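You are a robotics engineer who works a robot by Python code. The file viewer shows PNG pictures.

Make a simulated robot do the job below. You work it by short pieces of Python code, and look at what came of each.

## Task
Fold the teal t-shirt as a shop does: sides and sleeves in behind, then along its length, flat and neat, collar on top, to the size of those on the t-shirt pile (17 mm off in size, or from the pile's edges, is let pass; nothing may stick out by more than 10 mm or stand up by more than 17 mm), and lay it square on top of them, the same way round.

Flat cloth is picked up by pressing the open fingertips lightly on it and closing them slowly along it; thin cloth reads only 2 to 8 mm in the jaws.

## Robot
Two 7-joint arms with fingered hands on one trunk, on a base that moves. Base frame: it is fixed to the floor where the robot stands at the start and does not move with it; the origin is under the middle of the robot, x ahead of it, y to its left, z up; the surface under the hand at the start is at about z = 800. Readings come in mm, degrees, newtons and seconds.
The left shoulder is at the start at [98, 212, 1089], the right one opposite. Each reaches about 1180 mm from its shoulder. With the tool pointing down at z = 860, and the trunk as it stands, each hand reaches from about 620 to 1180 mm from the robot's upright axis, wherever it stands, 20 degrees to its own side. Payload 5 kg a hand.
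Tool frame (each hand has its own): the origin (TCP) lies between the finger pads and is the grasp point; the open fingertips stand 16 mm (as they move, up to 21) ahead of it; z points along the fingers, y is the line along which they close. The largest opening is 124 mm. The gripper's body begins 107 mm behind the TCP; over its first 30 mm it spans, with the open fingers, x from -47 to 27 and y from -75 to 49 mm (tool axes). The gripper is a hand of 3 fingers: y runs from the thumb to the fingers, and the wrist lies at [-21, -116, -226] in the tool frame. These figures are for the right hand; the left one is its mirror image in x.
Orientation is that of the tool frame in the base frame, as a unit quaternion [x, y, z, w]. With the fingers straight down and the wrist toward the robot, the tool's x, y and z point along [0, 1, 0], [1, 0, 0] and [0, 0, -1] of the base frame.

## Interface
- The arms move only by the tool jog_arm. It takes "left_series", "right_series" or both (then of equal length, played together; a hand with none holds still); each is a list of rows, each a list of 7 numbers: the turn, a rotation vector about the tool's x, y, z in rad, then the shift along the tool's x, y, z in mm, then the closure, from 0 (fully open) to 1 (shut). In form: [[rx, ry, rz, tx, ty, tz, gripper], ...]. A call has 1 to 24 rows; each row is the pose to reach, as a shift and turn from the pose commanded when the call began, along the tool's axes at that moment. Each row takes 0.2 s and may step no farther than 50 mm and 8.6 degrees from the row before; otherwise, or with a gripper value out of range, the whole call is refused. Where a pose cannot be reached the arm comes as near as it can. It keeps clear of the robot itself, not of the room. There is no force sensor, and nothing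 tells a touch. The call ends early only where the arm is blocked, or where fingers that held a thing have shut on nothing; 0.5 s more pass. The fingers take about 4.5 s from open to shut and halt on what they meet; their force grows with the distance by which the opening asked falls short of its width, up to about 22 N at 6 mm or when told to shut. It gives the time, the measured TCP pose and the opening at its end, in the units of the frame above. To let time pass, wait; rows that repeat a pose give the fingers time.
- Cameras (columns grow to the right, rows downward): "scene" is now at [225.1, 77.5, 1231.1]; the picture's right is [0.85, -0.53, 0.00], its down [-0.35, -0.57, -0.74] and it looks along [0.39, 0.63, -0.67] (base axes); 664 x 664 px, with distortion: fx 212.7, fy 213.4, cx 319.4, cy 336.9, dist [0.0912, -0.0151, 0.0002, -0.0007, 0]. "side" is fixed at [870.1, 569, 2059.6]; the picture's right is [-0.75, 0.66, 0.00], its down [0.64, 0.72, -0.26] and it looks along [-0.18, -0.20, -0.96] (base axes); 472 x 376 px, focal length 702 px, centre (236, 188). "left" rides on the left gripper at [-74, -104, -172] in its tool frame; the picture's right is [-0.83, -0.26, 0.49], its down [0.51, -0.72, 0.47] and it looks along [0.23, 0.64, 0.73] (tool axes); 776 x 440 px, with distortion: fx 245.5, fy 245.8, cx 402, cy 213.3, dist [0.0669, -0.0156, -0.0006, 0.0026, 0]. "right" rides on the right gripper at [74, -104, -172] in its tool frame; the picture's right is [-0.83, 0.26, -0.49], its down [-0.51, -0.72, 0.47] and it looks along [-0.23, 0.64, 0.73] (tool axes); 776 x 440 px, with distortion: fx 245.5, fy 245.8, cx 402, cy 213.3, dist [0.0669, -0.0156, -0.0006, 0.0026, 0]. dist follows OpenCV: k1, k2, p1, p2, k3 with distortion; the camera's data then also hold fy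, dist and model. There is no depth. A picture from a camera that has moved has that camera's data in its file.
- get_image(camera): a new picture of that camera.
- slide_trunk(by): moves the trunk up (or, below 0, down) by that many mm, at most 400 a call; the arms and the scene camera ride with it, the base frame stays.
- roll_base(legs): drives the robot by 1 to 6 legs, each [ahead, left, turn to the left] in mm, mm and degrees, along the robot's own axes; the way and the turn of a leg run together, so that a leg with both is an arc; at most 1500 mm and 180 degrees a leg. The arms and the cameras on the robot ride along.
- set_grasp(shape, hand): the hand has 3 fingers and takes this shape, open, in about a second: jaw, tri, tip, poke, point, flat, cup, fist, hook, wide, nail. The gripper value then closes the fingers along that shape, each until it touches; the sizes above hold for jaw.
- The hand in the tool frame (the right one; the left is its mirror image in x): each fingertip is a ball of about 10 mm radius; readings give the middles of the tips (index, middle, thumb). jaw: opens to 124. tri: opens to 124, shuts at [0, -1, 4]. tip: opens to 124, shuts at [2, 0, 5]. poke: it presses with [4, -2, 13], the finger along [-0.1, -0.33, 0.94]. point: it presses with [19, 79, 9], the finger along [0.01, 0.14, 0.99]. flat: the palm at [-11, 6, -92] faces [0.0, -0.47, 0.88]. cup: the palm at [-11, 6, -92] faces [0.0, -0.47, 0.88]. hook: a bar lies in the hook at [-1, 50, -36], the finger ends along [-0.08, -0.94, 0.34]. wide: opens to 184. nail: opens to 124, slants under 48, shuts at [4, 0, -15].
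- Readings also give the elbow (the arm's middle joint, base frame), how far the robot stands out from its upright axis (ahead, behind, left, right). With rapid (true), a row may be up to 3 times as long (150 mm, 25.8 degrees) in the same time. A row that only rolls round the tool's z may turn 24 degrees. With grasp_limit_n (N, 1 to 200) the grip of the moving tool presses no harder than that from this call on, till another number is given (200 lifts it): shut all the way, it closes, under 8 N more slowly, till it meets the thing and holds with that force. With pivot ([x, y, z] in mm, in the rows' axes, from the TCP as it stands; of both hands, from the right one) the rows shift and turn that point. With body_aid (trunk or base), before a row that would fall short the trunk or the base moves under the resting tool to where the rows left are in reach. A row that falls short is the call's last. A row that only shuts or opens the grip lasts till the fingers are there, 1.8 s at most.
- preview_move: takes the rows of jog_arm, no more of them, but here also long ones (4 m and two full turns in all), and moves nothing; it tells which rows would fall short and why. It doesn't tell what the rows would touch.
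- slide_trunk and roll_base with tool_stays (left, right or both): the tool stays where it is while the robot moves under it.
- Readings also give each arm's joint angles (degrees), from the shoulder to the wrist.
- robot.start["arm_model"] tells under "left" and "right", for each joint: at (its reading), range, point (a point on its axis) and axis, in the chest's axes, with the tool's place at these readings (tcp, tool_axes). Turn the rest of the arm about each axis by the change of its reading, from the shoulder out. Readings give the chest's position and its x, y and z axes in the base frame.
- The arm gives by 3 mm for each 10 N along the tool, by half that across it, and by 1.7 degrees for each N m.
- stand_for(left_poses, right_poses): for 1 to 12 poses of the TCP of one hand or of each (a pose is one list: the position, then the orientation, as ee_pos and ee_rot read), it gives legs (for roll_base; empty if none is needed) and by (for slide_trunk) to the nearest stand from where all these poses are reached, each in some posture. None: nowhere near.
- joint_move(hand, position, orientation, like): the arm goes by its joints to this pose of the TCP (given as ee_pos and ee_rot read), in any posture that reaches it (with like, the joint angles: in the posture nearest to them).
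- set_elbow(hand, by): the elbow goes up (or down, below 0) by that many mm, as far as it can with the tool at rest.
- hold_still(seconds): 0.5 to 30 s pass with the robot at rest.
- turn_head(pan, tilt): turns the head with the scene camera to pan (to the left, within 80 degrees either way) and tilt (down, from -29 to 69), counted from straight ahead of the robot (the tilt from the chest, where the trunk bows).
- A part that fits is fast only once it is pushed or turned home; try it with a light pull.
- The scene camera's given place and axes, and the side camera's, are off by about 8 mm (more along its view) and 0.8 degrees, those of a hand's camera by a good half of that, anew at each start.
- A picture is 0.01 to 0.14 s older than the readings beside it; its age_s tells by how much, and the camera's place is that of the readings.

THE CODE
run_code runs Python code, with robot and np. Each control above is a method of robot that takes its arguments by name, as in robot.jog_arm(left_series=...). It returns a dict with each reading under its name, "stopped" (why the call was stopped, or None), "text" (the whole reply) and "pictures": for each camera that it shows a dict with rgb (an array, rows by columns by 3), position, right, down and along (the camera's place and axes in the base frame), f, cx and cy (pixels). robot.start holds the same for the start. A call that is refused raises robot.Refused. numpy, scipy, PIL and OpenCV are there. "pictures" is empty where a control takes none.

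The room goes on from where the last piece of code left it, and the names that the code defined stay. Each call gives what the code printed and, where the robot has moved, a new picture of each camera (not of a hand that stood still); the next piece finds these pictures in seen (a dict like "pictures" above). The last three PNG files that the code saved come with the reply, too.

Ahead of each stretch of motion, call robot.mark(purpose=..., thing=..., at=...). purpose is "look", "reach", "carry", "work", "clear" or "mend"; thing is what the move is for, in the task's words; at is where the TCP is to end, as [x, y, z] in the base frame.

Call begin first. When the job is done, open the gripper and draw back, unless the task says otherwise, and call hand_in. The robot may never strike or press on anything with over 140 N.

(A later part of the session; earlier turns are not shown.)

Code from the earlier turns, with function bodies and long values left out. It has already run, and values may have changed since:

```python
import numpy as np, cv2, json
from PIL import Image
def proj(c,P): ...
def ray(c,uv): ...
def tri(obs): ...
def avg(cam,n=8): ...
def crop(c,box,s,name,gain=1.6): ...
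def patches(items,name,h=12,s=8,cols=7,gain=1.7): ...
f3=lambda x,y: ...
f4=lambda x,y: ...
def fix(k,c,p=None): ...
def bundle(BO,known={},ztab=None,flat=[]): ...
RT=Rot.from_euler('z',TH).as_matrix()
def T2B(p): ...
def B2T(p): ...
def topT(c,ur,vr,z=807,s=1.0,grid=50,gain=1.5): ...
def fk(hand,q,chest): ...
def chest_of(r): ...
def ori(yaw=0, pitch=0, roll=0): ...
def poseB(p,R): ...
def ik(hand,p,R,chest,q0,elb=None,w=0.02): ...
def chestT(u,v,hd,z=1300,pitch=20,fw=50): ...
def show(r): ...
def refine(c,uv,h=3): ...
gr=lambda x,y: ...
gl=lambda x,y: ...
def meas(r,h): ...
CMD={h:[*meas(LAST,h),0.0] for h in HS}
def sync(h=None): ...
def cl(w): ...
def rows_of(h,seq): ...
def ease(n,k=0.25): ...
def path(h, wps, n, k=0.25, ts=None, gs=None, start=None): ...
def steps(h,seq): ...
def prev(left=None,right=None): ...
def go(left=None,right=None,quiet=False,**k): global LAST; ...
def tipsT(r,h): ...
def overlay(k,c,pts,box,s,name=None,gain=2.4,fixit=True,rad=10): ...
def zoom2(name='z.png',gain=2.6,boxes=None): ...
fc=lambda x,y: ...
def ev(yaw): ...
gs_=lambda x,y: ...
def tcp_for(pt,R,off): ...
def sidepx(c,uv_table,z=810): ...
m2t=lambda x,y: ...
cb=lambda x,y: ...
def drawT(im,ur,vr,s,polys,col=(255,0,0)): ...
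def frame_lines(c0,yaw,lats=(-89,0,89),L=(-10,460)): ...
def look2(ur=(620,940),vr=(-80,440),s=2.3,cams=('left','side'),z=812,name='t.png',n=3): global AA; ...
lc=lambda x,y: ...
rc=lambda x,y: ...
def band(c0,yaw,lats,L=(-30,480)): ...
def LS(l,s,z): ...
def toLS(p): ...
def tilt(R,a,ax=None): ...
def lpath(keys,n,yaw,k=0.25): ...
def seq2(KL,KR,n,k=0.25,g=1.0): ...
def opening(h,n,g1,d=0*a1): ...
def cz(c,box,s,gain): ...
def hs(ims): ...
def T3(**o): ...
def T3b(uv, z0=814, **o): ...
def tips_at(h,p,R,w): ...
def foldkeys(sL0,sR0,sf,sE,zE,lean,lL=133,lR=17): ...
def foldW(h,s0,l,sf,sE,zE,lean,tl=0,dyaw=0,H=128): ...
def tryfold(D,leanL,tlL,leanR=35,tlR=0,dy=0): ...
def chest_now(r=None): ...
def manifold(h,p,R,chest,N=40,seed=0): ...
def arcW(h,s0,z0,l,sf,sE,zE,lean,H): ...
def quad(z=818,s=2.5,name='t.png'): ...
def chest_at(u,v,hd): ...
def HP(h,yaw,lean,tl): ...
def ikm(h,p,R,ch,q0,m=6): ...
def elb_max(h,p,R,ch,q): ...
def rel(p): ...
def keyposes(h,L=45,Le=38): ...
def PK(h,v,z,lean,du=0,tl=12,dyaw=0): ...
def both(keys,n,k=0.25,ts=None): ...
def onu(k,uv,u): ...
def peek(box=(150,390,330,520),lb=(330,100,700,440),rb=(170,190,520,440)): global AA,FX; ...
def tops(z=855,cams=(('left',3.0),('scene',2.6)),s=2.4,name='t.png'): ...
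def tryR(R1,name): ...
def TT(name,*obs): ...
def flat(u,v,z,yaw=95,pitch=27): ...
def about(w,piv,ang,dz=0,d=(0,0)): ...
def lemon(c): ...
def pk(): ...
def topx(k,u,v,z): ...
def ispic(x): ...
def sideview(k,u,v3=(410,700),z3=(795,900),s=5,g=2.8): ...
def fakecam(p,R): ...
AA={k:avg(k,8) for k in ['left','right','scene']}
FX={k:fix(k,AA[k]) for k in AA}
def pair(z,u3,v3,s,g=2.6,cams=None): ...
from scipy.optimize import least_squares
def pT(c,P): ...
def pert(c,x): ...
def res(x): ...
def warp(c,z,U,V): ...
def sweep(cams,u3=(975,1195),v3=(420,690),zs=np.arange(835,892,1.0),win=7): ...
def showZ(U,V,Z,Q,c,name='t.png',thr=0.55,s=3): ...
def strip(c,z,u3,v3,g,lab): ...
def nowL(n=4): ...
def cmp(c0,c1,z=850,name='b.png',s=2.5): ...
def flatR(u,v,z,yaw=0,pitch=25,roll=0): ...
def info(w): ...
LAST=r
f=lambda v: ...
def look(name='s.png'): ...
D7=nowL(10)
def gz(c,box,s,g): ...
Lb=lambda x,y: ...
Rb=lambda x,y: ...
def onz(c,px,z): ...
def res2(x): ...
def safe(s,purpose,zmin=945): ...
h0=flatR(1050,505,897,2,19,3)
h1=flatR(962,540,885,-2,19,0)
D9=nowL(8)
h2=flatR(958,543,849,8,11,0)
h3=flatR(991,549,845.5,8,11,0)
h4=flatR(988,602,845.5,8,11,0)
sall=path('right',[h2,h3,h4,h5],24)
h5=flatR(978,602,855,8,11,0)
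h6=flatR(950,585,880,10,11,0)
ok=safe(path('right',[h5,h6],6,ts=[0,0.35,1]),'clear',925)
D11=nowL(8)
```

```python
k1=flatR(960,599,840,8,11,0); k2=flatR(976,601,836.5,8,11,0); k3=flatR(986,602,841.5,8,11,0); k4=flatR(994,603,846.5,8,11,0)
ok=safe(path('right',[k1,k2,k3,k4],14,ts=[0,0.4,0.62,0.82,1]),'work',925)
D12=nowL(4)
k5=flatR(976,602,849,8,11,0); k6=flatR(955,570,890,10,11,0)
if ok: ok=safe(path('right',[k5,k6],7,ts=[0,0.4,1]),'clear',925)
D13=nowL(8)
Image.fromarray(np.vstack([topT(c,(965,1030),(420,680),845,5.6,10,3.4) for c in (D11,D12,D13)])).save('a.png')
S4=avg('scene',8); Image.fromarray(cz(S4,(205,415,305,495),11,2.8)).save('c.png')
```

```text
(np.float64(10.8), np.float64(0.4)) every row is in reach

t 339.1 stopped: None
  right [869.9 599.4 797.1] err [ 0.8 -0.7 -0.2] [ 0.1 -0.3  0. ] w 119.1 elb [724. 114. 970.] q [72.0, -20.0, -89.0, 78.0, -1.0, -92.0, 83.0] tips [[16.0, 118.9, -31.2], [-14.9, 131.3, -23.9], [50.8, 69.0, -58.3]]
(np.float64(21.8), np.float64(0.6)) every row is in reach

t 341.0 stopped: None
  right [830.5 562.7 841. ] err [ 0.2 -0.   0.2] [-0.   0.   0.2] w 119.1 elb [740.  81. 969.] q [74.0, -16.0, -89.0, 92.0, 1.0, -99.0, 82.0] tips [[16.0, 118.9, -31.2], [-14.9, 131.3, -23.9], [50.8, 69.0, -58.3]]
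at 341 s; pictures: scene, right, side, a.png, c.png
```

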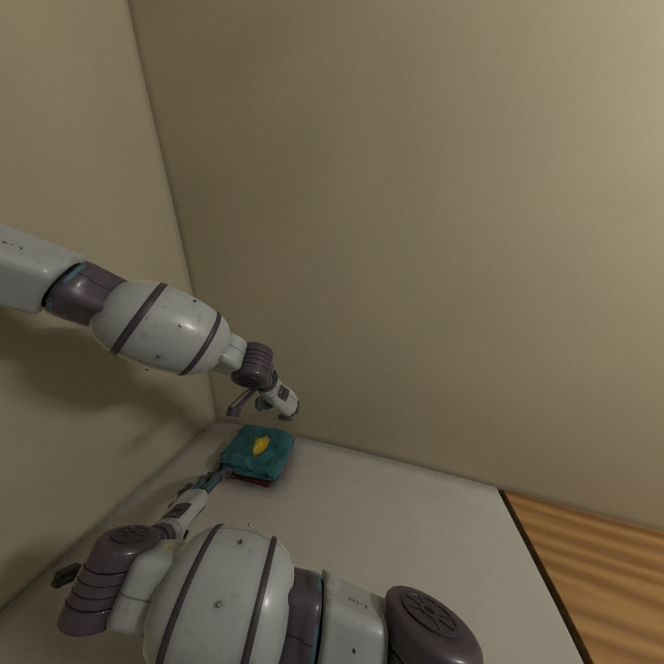

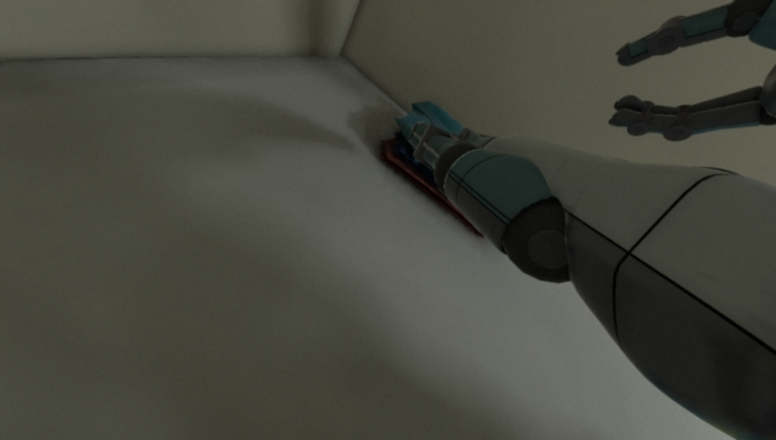

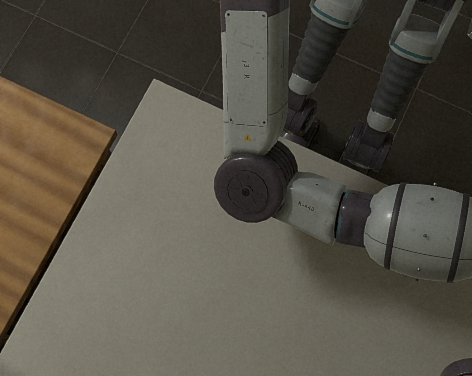

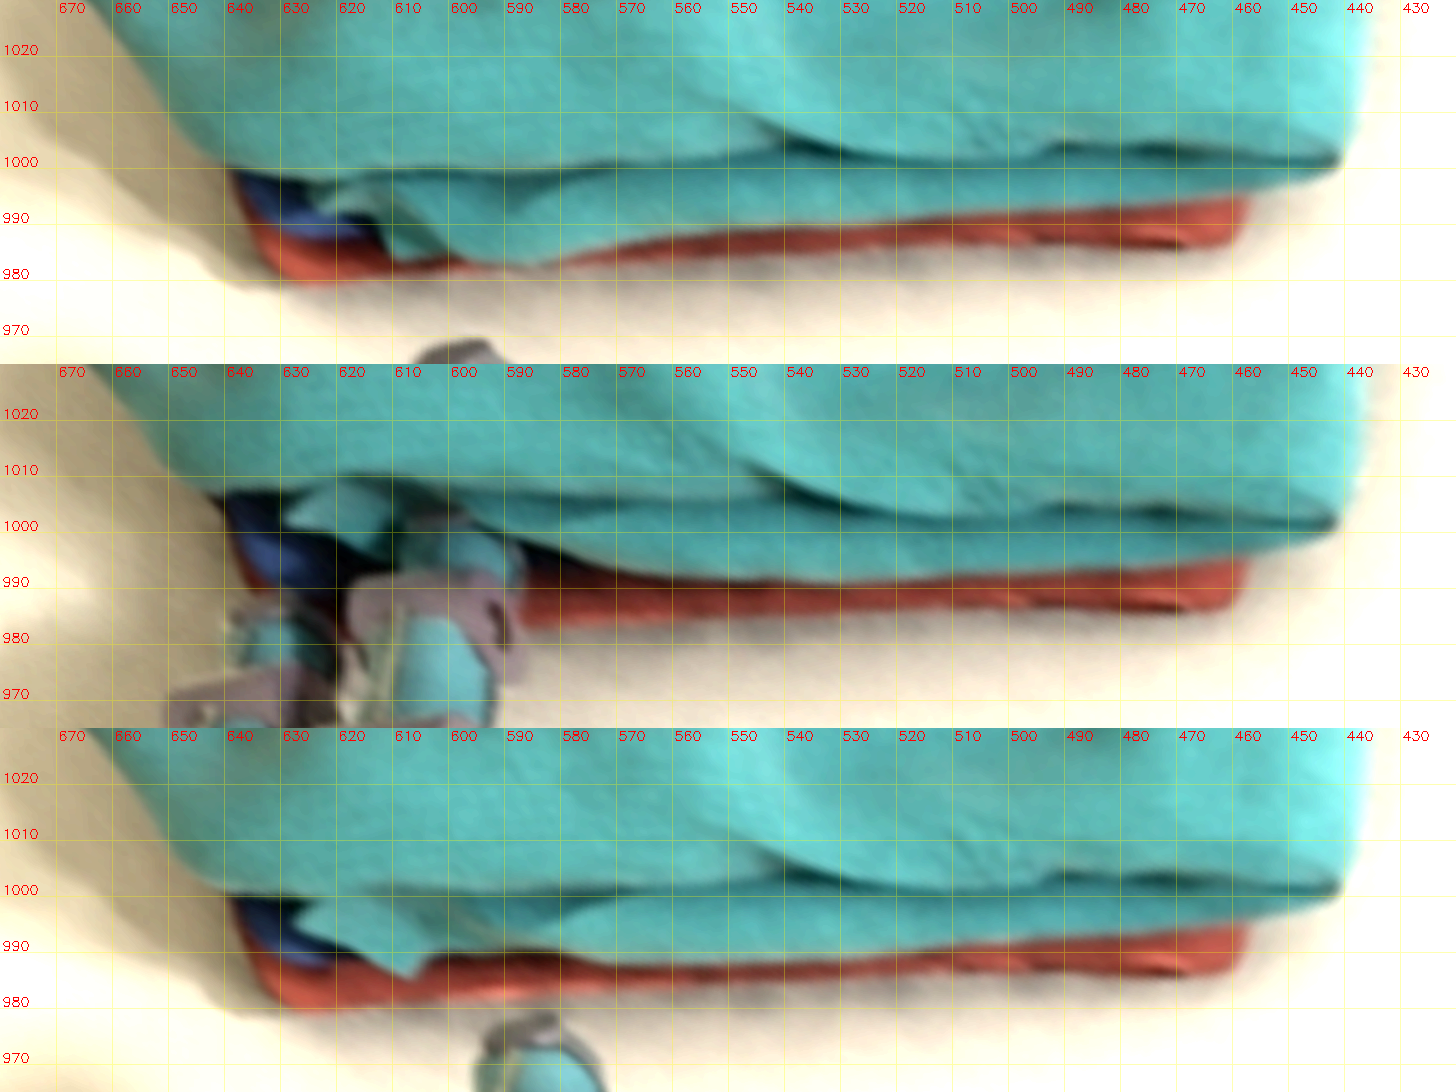

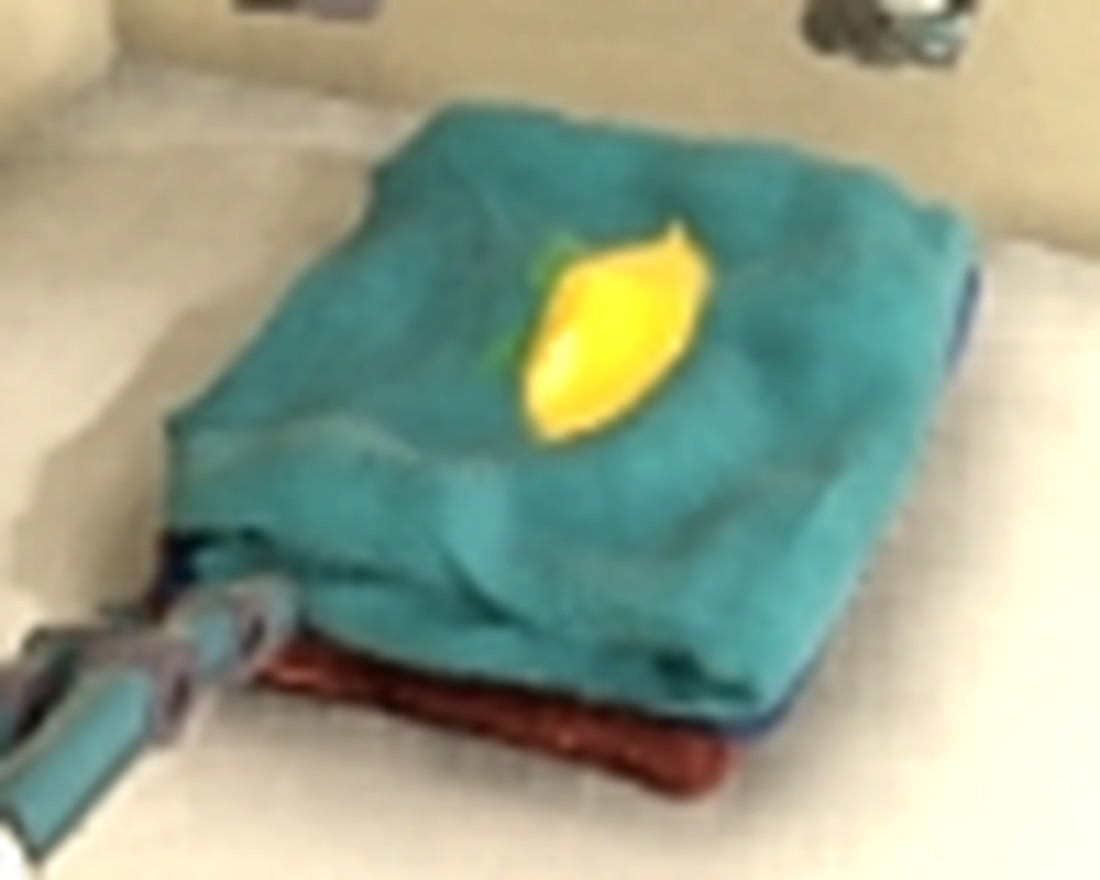

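```python
m1=flatR(1020,572,896,6,15,-2); m2=flatR(1034,573,884,5,17,-3); m3=flatR(1031,573,868,5,17,-3); m4=flatR(1021,573,867,5,17,-3)
info(m3)
s=path('right',[m1,m2,m3,m4],14,ts=[0,0.42,0.6,0.8,1])
ok=safe(s,'work',925)
D14=nowL(4)
m5=flatR(1019,570,892,5,17,0); m6=flatR(1060,480,905,3,20,15); m7=flatR(1110,395,895,2,24,33)
if ok: ok=safe(path('right',[m5,m6],9,ts=[0,0.3,1]),'clear',950)
if ok: ok=safe(path('right',[m7],7),'clear',930)
D15=nowL(10)
Image.fromarray(np.vstack([topT(c,(965,1030),(420,680),845,5.6,10,3.4) for c in (D13,D14,D15)])).save('a.png')
look(); cmp(D13,D15,855)
```

```text
tips [[1015.0, 603.0, 868.0], [1031.0, 573.0, 868.0], [956.0, 633.0, 878.0]] wrist [737. 547. 989.] cam [756. 641. 935.] palm [892. 566. 896.]
(np.float64(14.7), np.float64(1.2)) every row is in reach

t 344.1 stopped: None
  right [902.7 573.6 804.2] err [ 0.5 -0.3 -0.2] [0.2 0.  0.2] w 119.1 elb [737. 103. 978.] q [74.0, -18.0, -91.0, 79.0, -4.0, -94.0, 84.0] tips [[16.0, 118.9, -31.2], [-14.9, 131.3, -23.9], [50.8, 69.0, -58.3]]
(np.float64(21.2), np.float64(3.0)) every row is in reach

t 349.9 stopped: None
  right [943.9 504.6 843.4] err [ 0.2 -0.9  0.3] [-0.1  0.1  0.2] w 119.1 elb [756. -11. 954.] q [73.0, -4.0, -85.0, 95.0, -8.0, -87.0, 94.0] tips [[16.0, 118.9, -31.2], [-14.9, 131.3, -23.9], [50.8, 69.0, -58.3]]
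(np.float64(14.0), np.float64(3.2)) every row is in reach

t 351.7 stopped: None
  right [998.4 443.7 839.1] err [ 0.  -0.9 -0.2] [0.  0.2 0.3] w 119.1 elb [ 745. -107.  937.] q [71.0, 7.0, -83.0, 99.0, -15.0, -72.0, 111.0] tips [[16.0, 118.9, -31.2], [-14.9, 131.3, -23.9], [50.8, 69.0, -58.3]]
at 352 s; pictures: scene, right, side, a.png, s.png, b.png
```

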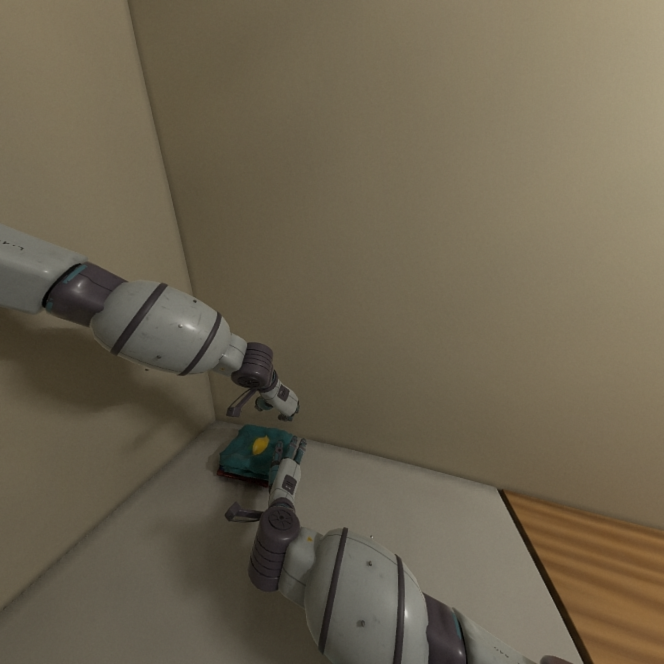

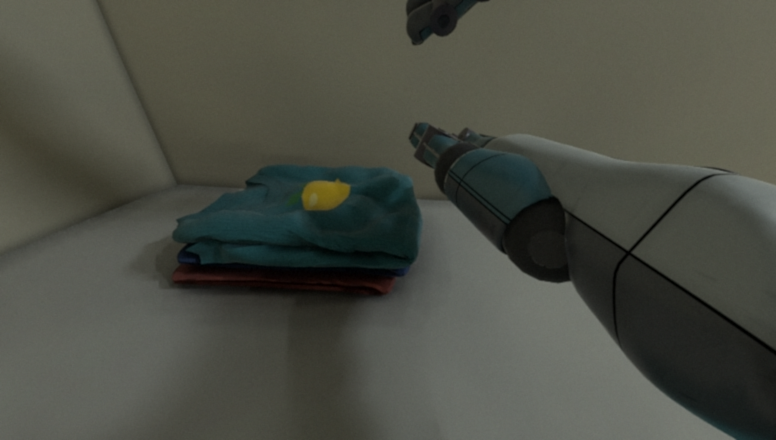

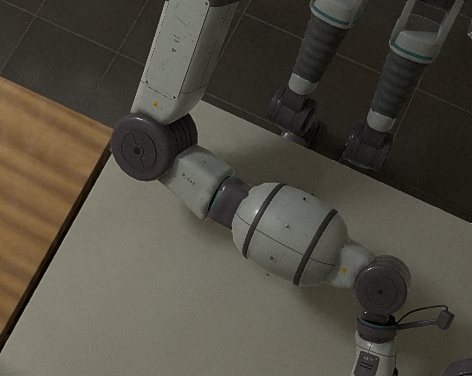

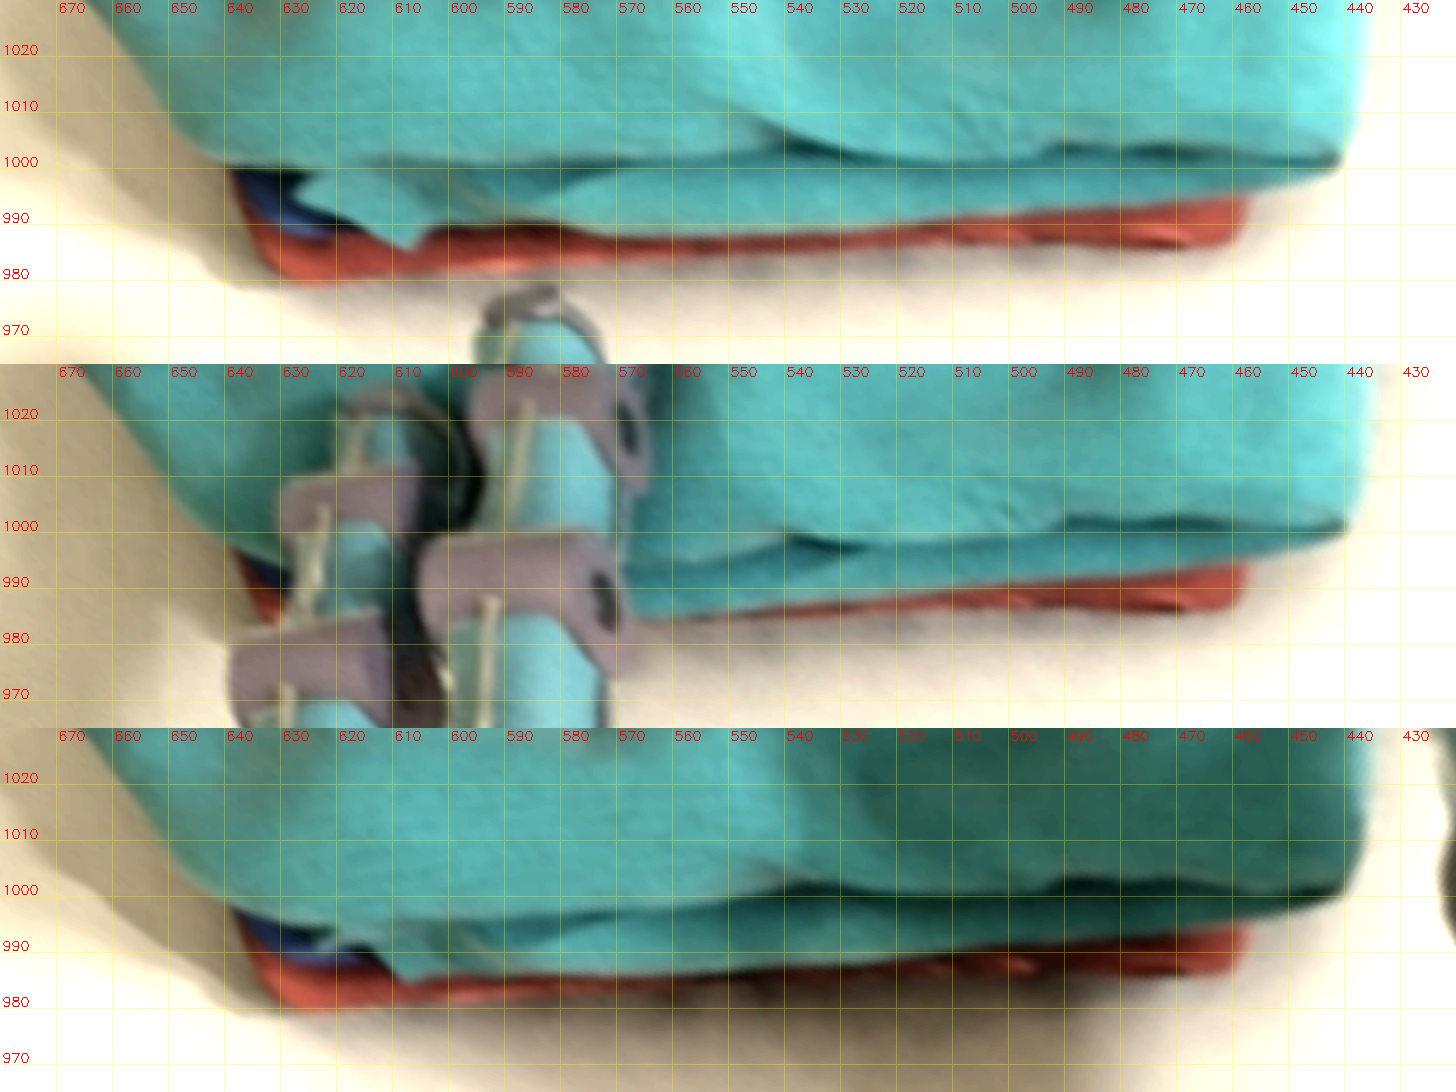

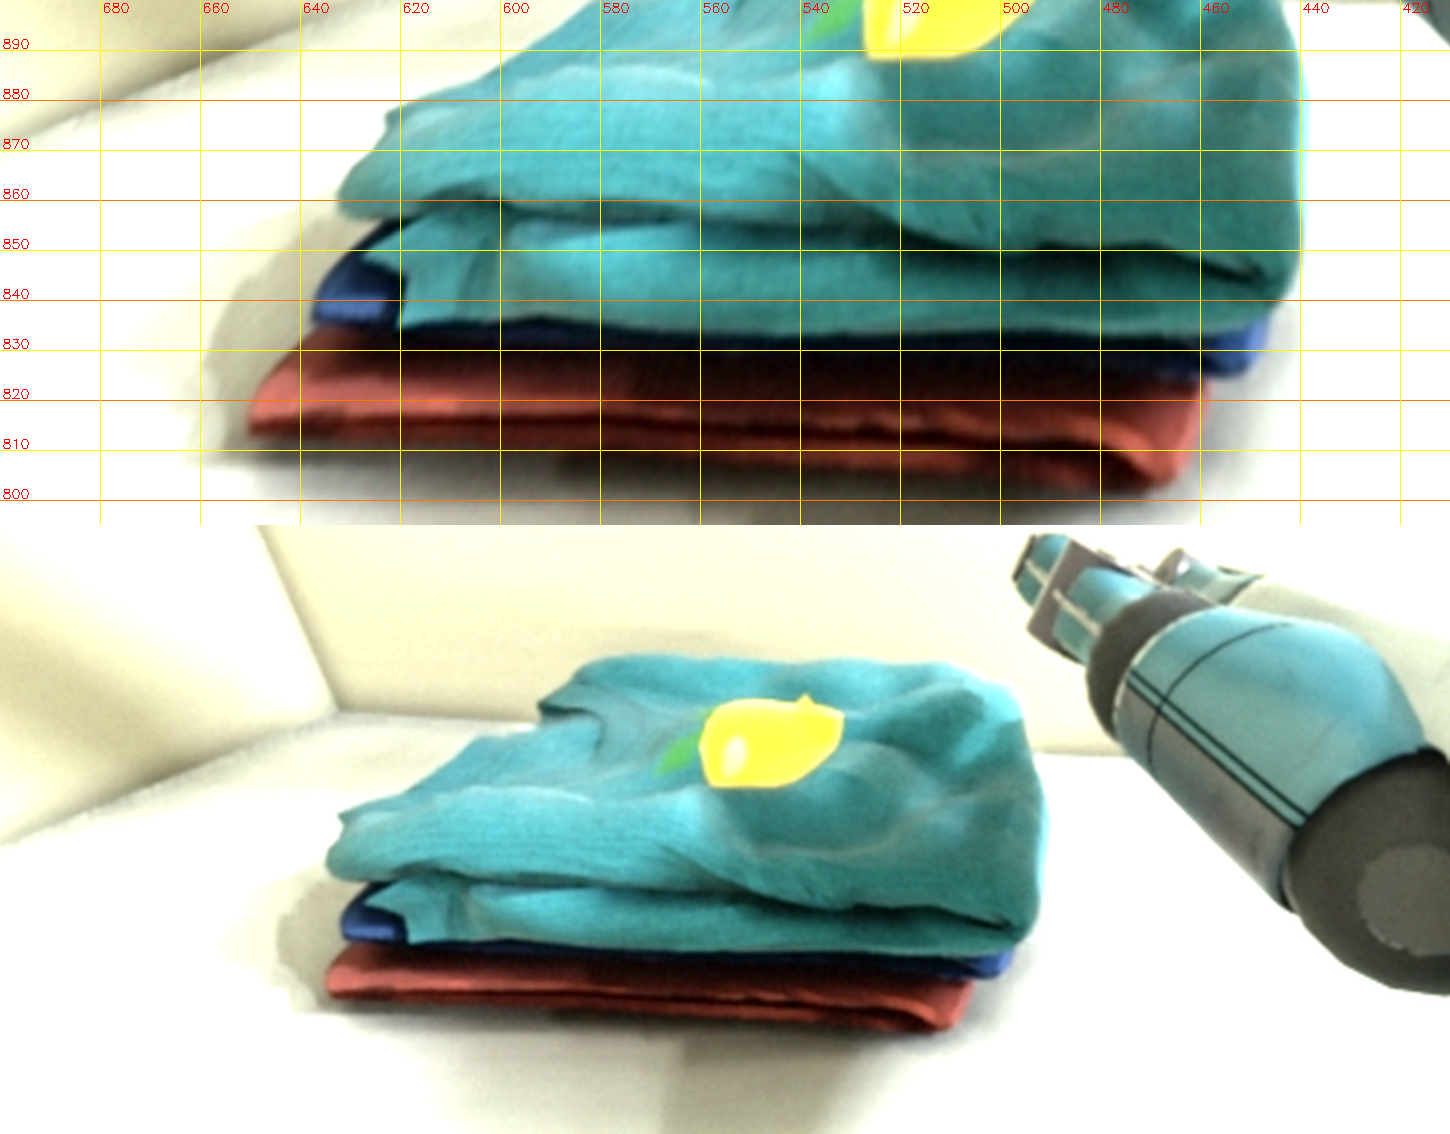

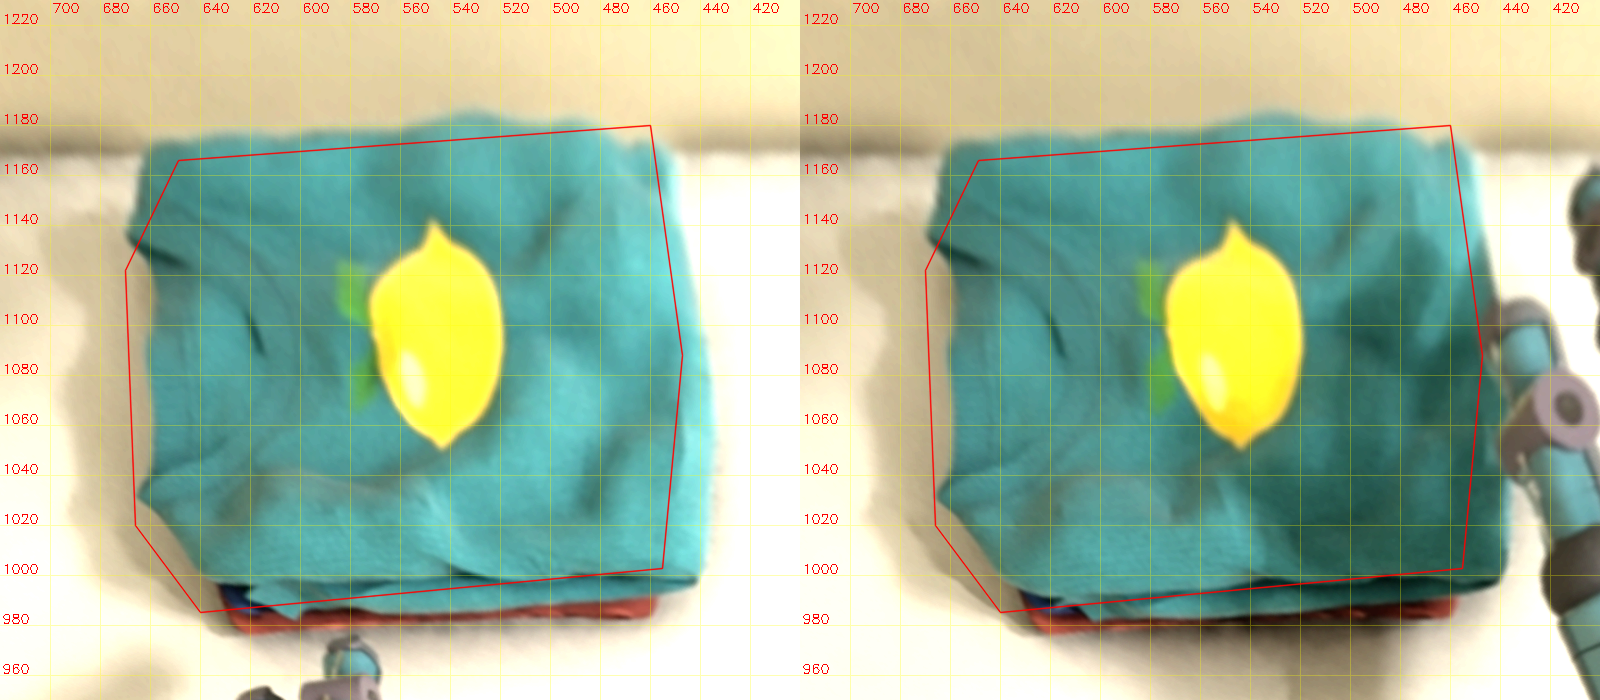

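```python
D15=nowL(12); AA['right']=avg('right',12); R15=fix('right',AA['right']); print(B2T(R15['position']).round(0))
Image.fromarray(gz(D15,(420,140,670,360),5,3.4)).save('a.png')
Image.fromarray(gz(R15,(160,150,470,320),5,4.0)).save('b.png')
```

```text
[839. 442. 976.]
at 352 s; pictures: a.png, b.png
```

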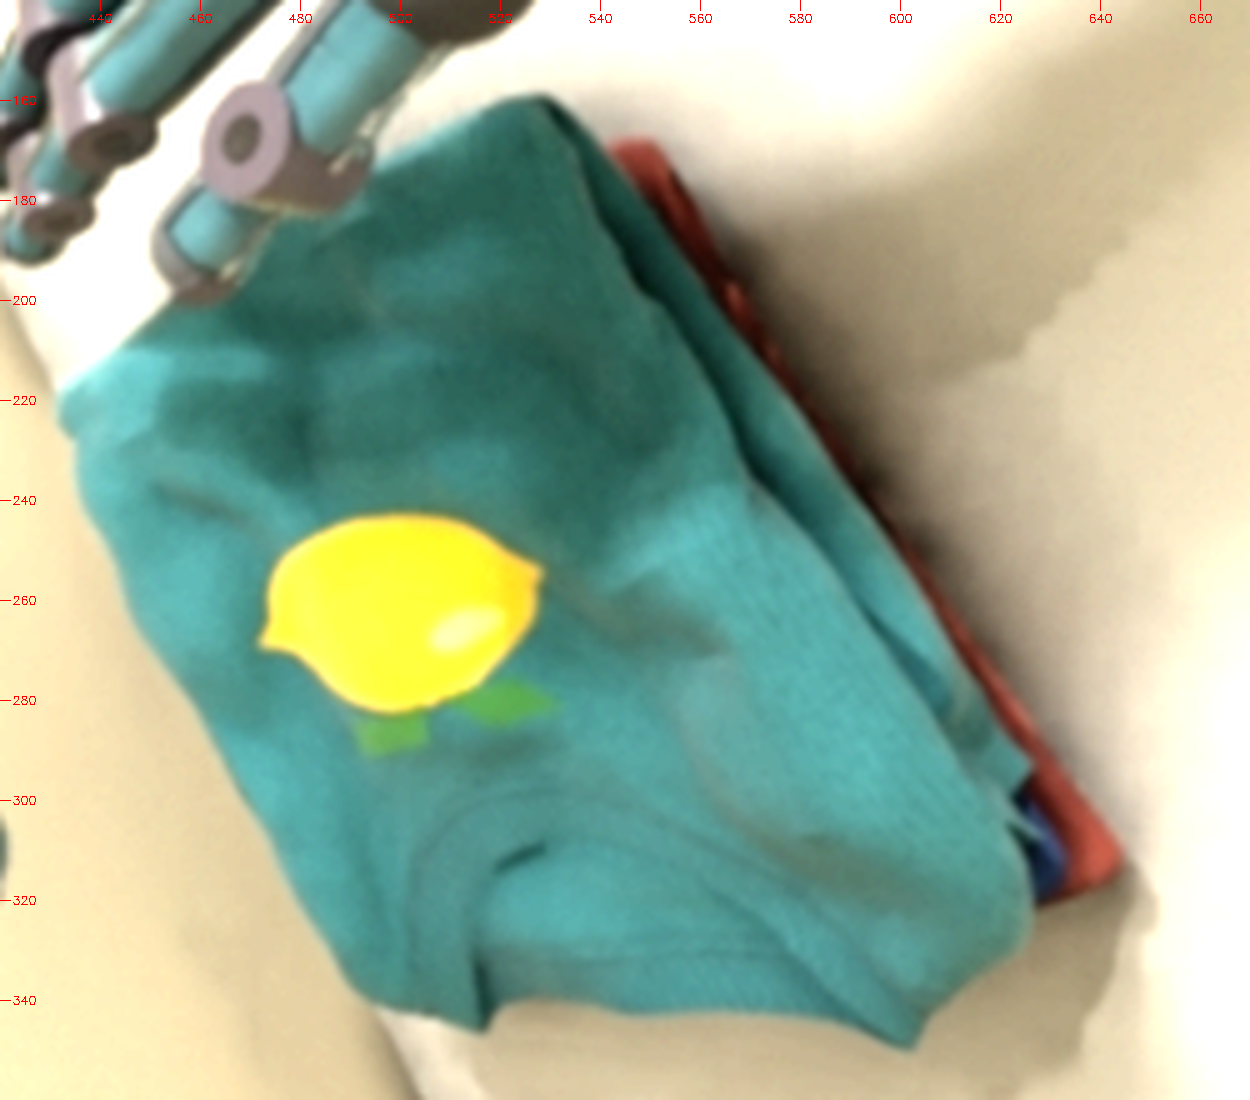

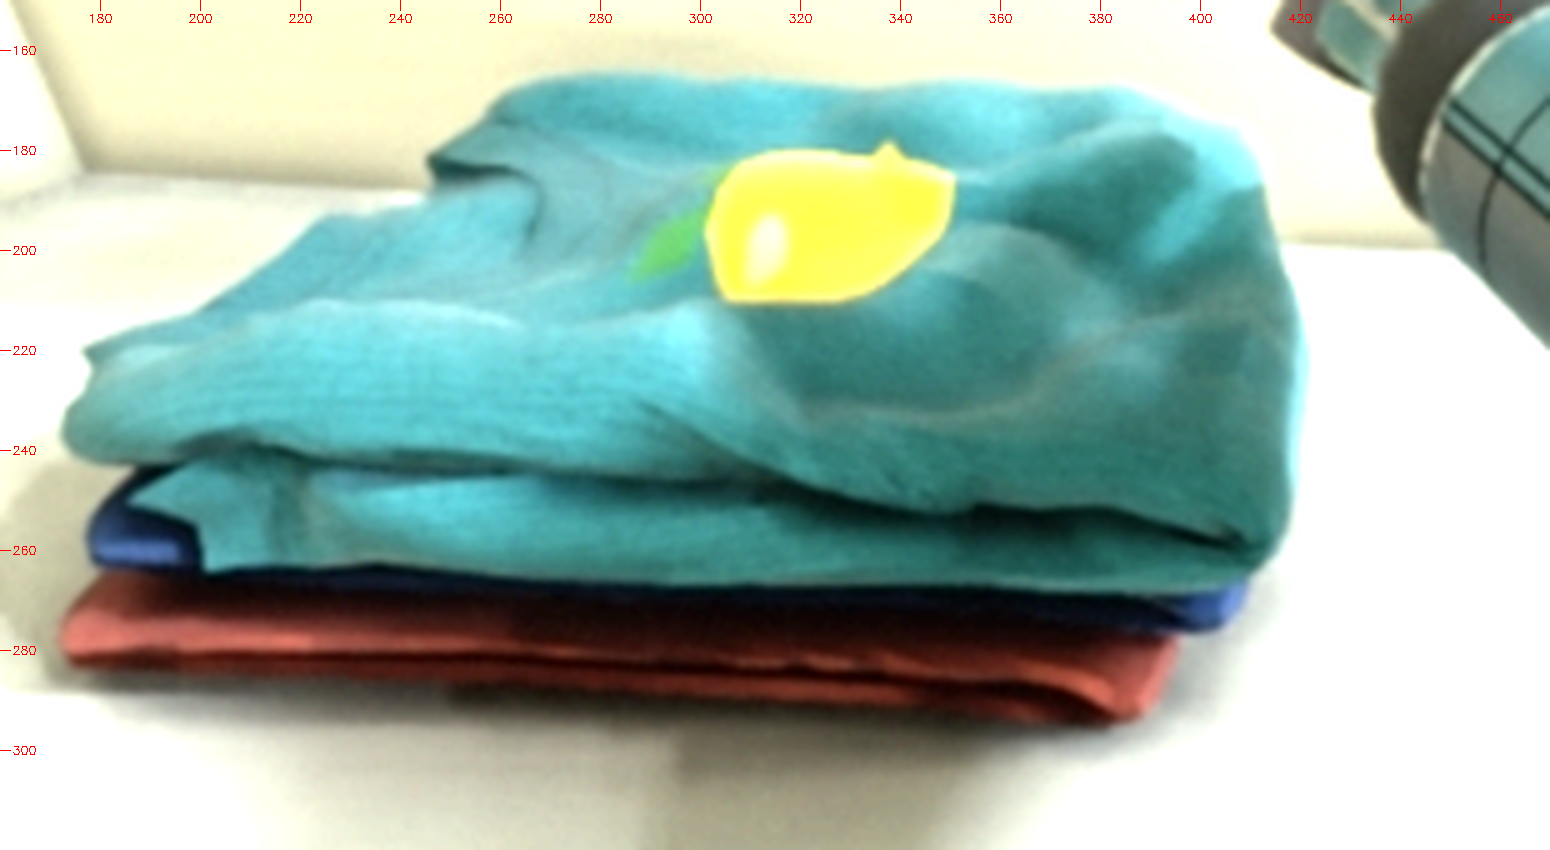

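```python
Rb=lambda x,y:np.array([160+x/5-0.5,150+y/5-0.5])
FE2={'farcol':((484,1034),(427,160),1),'nearcol':((912,1051),(82,351),1),'lemfar':((258,644),(890,141),1),'hl':((467,629),(767,246),1.5),'leaf':((560,706),(628,282),2),
'hem1':((1033,768),(203,572),1),'hem2':((1038,838),(128,501),2),'redsh':((1122,858),(66,660),2.5),'redfold':((652,143),(1148,708),2.5),'crease':((752,478),(672,422),3)}
def res2(x):
    cl_=pert(D15,x[:6]); cr_=pert(R15,x[6:12]); P=x[13:].reshape(-1,3); out=[x[:3]/0.2,x[3:6]/1.5,x[6:9]/0.6,x[9:12]/4]
    for Pi,(a,b,sg) in zip(P,FE2.values()): out+=[(pT(cl_,Pi)-Lb(*a))/(0.5*sg),(pT(cr_,Pi)-Rb(*b))/(0.5*sg)]
    out.append([(onz(cl_,Lb(385,1010),804)[0]-x[12])/1.5,(onz(cl_,Lb(420,1090),804)[0]-x[12])/1.5,(onz(cr_,Rb(200,180),804)[0]-x[12])/3,(onz(cr_,Rb(1400,247),804)[0]-x[12])/3])
    return np.concatenate(out)
x0=np.r_[np.zeros(12),1213,np.array([onz(D15,Lb(*a),845) for a,b,s in FE2.values()]).ravel()]
s3_=least_squares(res2,x0); print(round(s3_.cost,1),s3_.x[:13].round(2).tolist())
for k,P in zip(FE2,s3_.x[13:].reshape(-1,3)): print(k,P.round(1))
CL=pert(D15,s3_.x[:6]); CR=pert(R15,s3_.x[6:12])
def alongray(c,px,us):
    o=B2T(c['position']); d=RT.T@ray(c,px); return [(o+d*(u-o[0])/d[0]).round(0).tolist() for u in us]
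for nm,px,us in [('near ridge a',(320,300),(1015,1025,1035)),('near ridge b',(420,303),(1015,1025,1035)),('near ridge c',(690,303),(1015,1025,1035)),('lemon',(800,150),(1100,1110,1120)),('mid hump',(1000,222),(1075,1085,1095)),('far hump',(1140,120),(1120,1135,1150)),('far edge a',(620,72),(1155,1165)),('far edge b',(950,80),(1160,1172)),('far edge c',(1110,87),(1160,1170)),('nose',(1308,360),(1040,1060,1080)),('nose near',(1292,520),(1005,1015)),('blue near',(1250,590),(1005,1015))]:
    print(nm,alongray(CR,Rb(*px),us))
U,V,Z,Q=sweep((CL,CR),win=6,zs=np.arange(842,882,1.0)); showZ(U,V,Z,Q,CL,thr=0.5)
Image.fromarray(np.hstack([topT(c,(975,1200),(410,700),z,2.7,20,3.6) for c,z in ((CL,868),(CR,868))])).save('b.png')
```

```text
2.8 [-0.01, 0.02, -0.0, -0.33, 0.24, 0.04, -0.08, -0.1, 0.14, 2.34, -1.68, -0.61, 1212.83]
farcol [1141.4  675.7  846.8]
nearcol [1032.9  669.6  849.7]
lemfar [1135.8  545.2  861.8]
hl [1073.   552.9  860.5]
leaf [1063.7  579.1  854.9]
hem1 [986.5 611.6 839.3]
hem2 [988.3 620.3 851.5]
redsh [987.8 644.5 816.7]
redfold [996.8 460.9 812.4]
crease [993.2 532.4 869.2]
near ridge a [[1015.0, 602.0, 874.0], [1025.0, 612.0, 869.0], [1035.0, 621.0, 863.0]]
near ridge b [[1015.0, 585.0, 875.0], [1025.0, 594.0, 869.0], [1035.0, 602.0, 863.0]]
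near ridge c [[1015.0, 539.0, 878.0], [1025.0, 545.0, 872.0], [1035.0, 550.0, 867.0]]
lemon [[1100.0, 554.0, 872.0], [1110.0, 558.0, 868.0], [1120.0, 563.0, 864.0]]
mid hump [[1075.0, 502.0, 868.0], [1085.0, 504.0, 864.0], [1095.0, 507.0, 859.0]]
far hump [[1120.0, 478.0, 876.0], [1135.0, 480.0, 871.0], [1150.0, 482.0, 866.0]]
far edge a [[1155.0, 625.0, 870.0], [1165.0, 631.0, 867.0]]
far edge b [[1160.0, 536.0, 871.0], [1172.0, 539.0, 867.0]]
far edge c [[1160.0, 492.0, 871.0], [1170.0, 493.0, 868.0]]
nose [[1040.0, 436.0, 859.0], [1060.0, 435.0, 848.0], [1080.0, 435.0, 836.0]]
nose near [[1005.0, 437.0, 849.0], [1015.0, 437.0, 841.0]]
blue near [[1005.0, 444.0, 833.0], [1015.0, 444.0, 825.0]]
at 352 s; pictures: t.png, b.png
```

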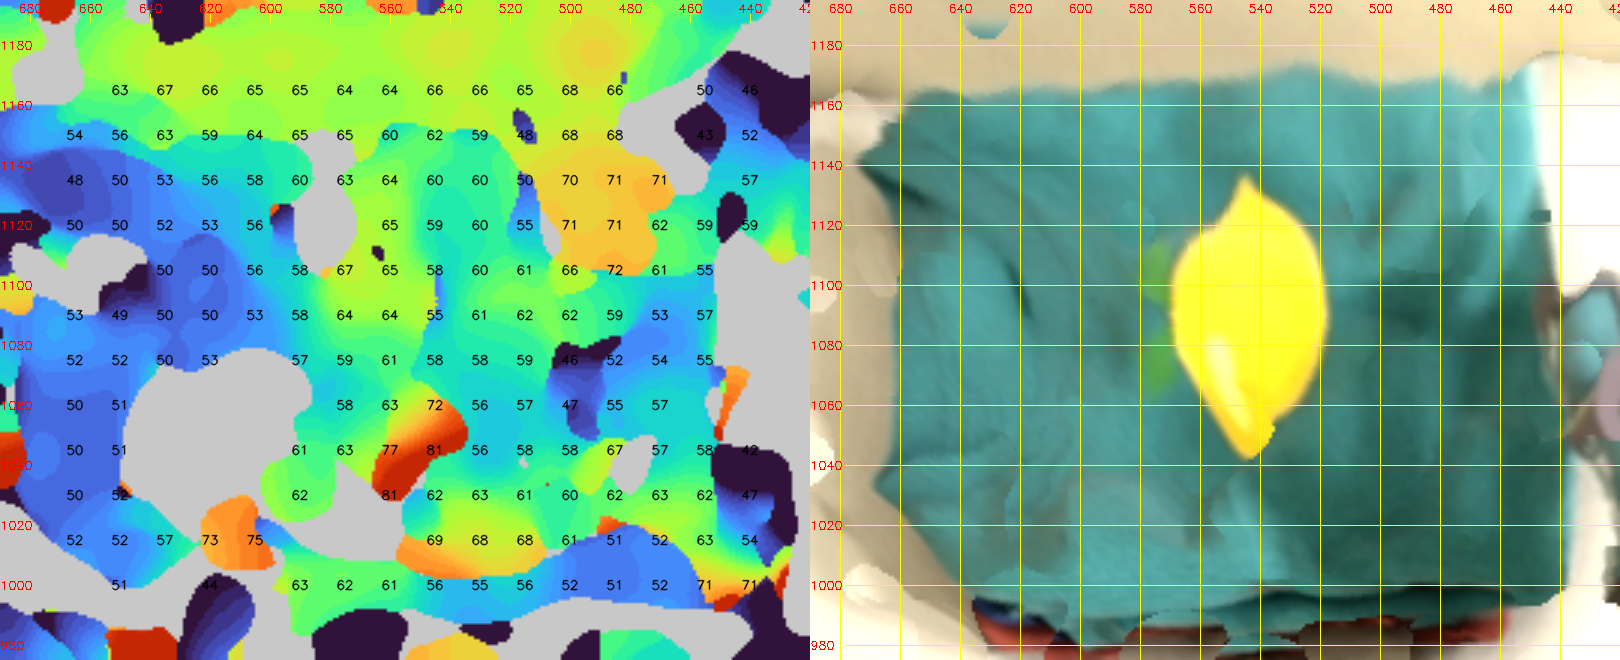

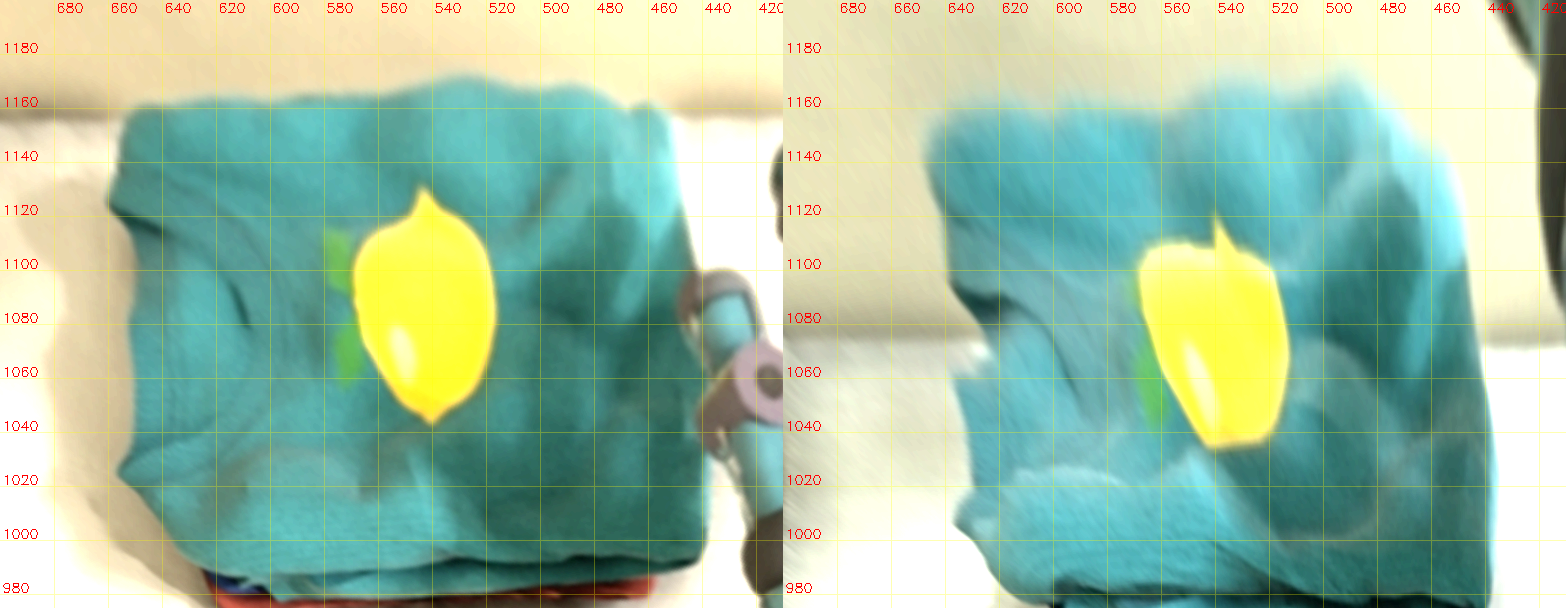

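```python
robot.mark(purpose='reach',thing='teal t-shirt',at=[float(x) for x in T2B(CMD['right'][0])])
r=robot.set_elbow(hand='right',by=150); LAST=r; print(r['stopped'],B2T(r['right_elbow']).round(0))
n1=flatR(1126,490,893,2,16,14); n2=flatR(1126,492,853,2,16,12); n3=flatR(1120,496,893,2,16,14)
n4=flatR(1020,549,893,5,14,16); n5=flatR(1025,550,859,5,14,16); n6=flatR(1026,548,893,5,14,16)
for w in (n1,n2,n5): info(w)
s=path('right',[n1,n2],12,ts=[0,0.62,1]); s+=[s[-1]]
ok=safe(s,'work',950)
if ok: ok=safe(path('right',[n3,n4],10,ts=[0,0.3,1]),'reach',950)
if ok:
    s=path('right',[n5],5); s+=[s[-1]]
    ok=safe(s,'work',925)
    safe(path('right',[n6],4),'clear',925)
```

```text
None [ 837.  -95. 1074.]
tips [[1112.0, 519.0, 902.0], [1126.0, 490.0, 893.0], [1055.0, 548.0, 923.0]] wrist [ 834.  443. 1013.] cam [857. 548. 989.] palm [987. 481. 923.]
tips [[1112.0, 521.0, 861.0], [1126.0, 492.0, 853.0], [1055.0, 551.0, 881.0]] wrist [834. 449. 974.] cam [857. 553. 947.] palm [987. 484. 883.]
tips [[1009.0, 578.0, 870.0], [1025.0, 550.0, 859.0], [952.0, 602.0, 894.0]] wrist [741. 481. 988.] cam [757. 588. 966.] palm [888. 532. 894.]
(np.float64(16.2), np.float64(3.4)) every row is in reach

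t 356.1 stopped: None
  right [1006.7  514.   797.9] err [ 0.9 -0.4  0.4] [-0.2 -0.1  0.1] w 119.1 elb [ 795.   10. 1012.] q [82.0, -7.0, -92.0, 82.0, 4.0, -79.0, 100.0] tips [[16.0, 118.9, -31.2], [-15.1, 131.8, -25.1], [50.8, 69.0, -58.3]]
(np.float64(25.9), np.float64(0.8)) every row is in reach

t 358.7 stopped: None
  right [896.8 567.1 843.9] err [ 0.3 -0.4  0.4] [ 0.2 -0.2  0.2] w 119.1 elb [ 782.   38. 1004.] q [80.0, -10.0, -92.0, 91.0, 4.0, -86.0, 102.0] tips [[16.0, 118.9, -31.2], [-14.9, 129.1, -21.8], [50.8, 69.0, -58.3]]
(np.float64(8.4), np.float64(0.0)) every row is in reach

t 360.4 stopped: None
  right [902.3 568.4 810.1] err [ 0.7 -0.1  0.6] [ 0.2 -0.2  0.3] w 119.1 elb [768.  38. 984.] q [78.0, -10.0, -92.0, 88.0, 1.0, -83.0, 101.0] tips [[16.0, 118.9, -31.2], [-14.9, 129.1, -21.8], [50.8, 69.0, -58.3]]
(np.float64(10.3), np.float64(0.0)) every row is in reach

t 361.6 stopped: None
  right [903.1 566.3 843.4] err [ 0.5 -0.3 -0.1] [ 0.3 -0.1  0.3] w 119.1 elb [777.  36. 996.] q [79.0, -10.0, -91.0, 91.0, 3.0, -86.0, 100.0] tips [[16.0, 118.9, -31.2], [-14.2, 127.9, -20.7], [50.8, 69.0, -58.3]]
at 362 s; pictures: scene, right, side
```

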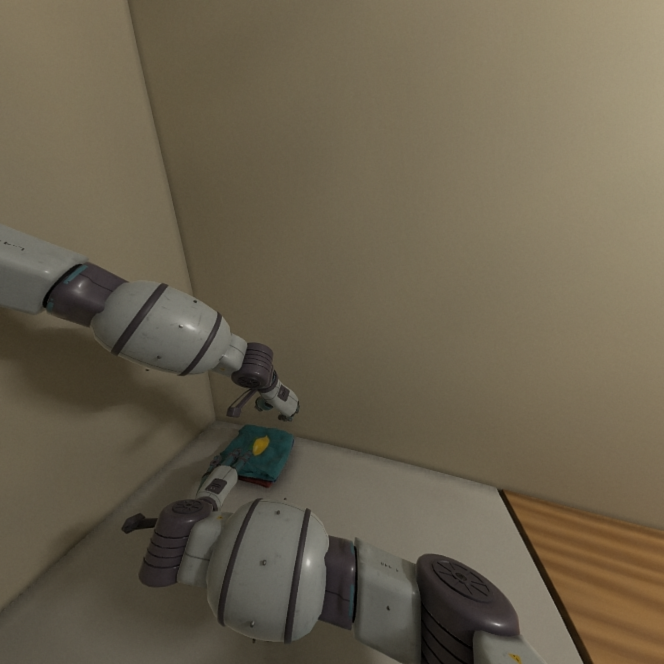

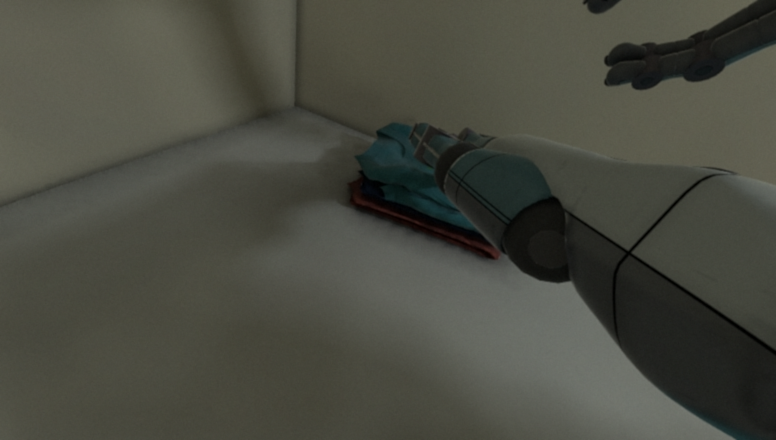

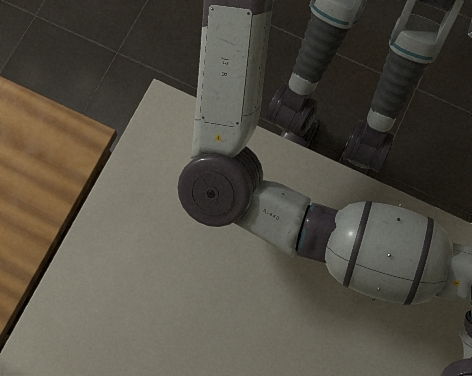

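```python
q1=flatR(1065,455,912,4,18,20); q2=flatR(1090,365,920,4,22,26)
info(q2)
ok=safe(path('right',[q1],7),'clear',955)
if ok: ok=safe(path('right',[q2],7),'clear',930)
D16=nowL(12); AA['right']=avg('right',12); R16=fix('right',AA['right']); FX['right']=R16
cmp(D15,D16,855,'c.png')
Image.fromarray(gz(D16,(420,140,670,360),5,3.4)).save('a.png')
Image.fromarray(gz(R16,(140,140,450,310),5,4.0)).save('b.png')
```

```text
tips [[1075.0, 392.0, 934.0], [1090.0, 365.0, 920.0], [1016.0, 416.0, 956.0]] wrist [ 789.  297. 1002.] cam [ 813.  404. 1002.] palm [949. 351. 936.]
(np.float64(16.3), np.float64(1.0)) every row is in reach

t 363.3 stopped: None
  right [945.4 481.9 857.2] err [-0.2 -0.3  0.3] [ 0.2 -0.2  0.2] w 119.1 elb [791. -54. 992.] q [80.0, 1.0, -89.0, 100.0, -1.0, -84.0, 103.0] tips [[16.0, 118.9, -31.2], [-14.2, 127.9, -20.7], [50.8, 69.0, -58.3]]
(np.float64(14.6), np.float64(1.2)) every row is in reach

t 365.1 stopped: None
  right [974.8 401.3 862.2] err [ 0.  -0.3  0.5] [ 0.3 -0.1 -0.1] w 119.1 elb [ 780. -146.  983.] q [78.0, 12.0, -88.0, 108.0, -6.0, -78.0, 108.0] tips [[16.0, 118.9, -31.2], [-14.2, 127.9, -20.7], [50.8, 69.0, -58.3]]
at 365 s; pictures: scene, right, side, c.png, a.png, b.png
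```

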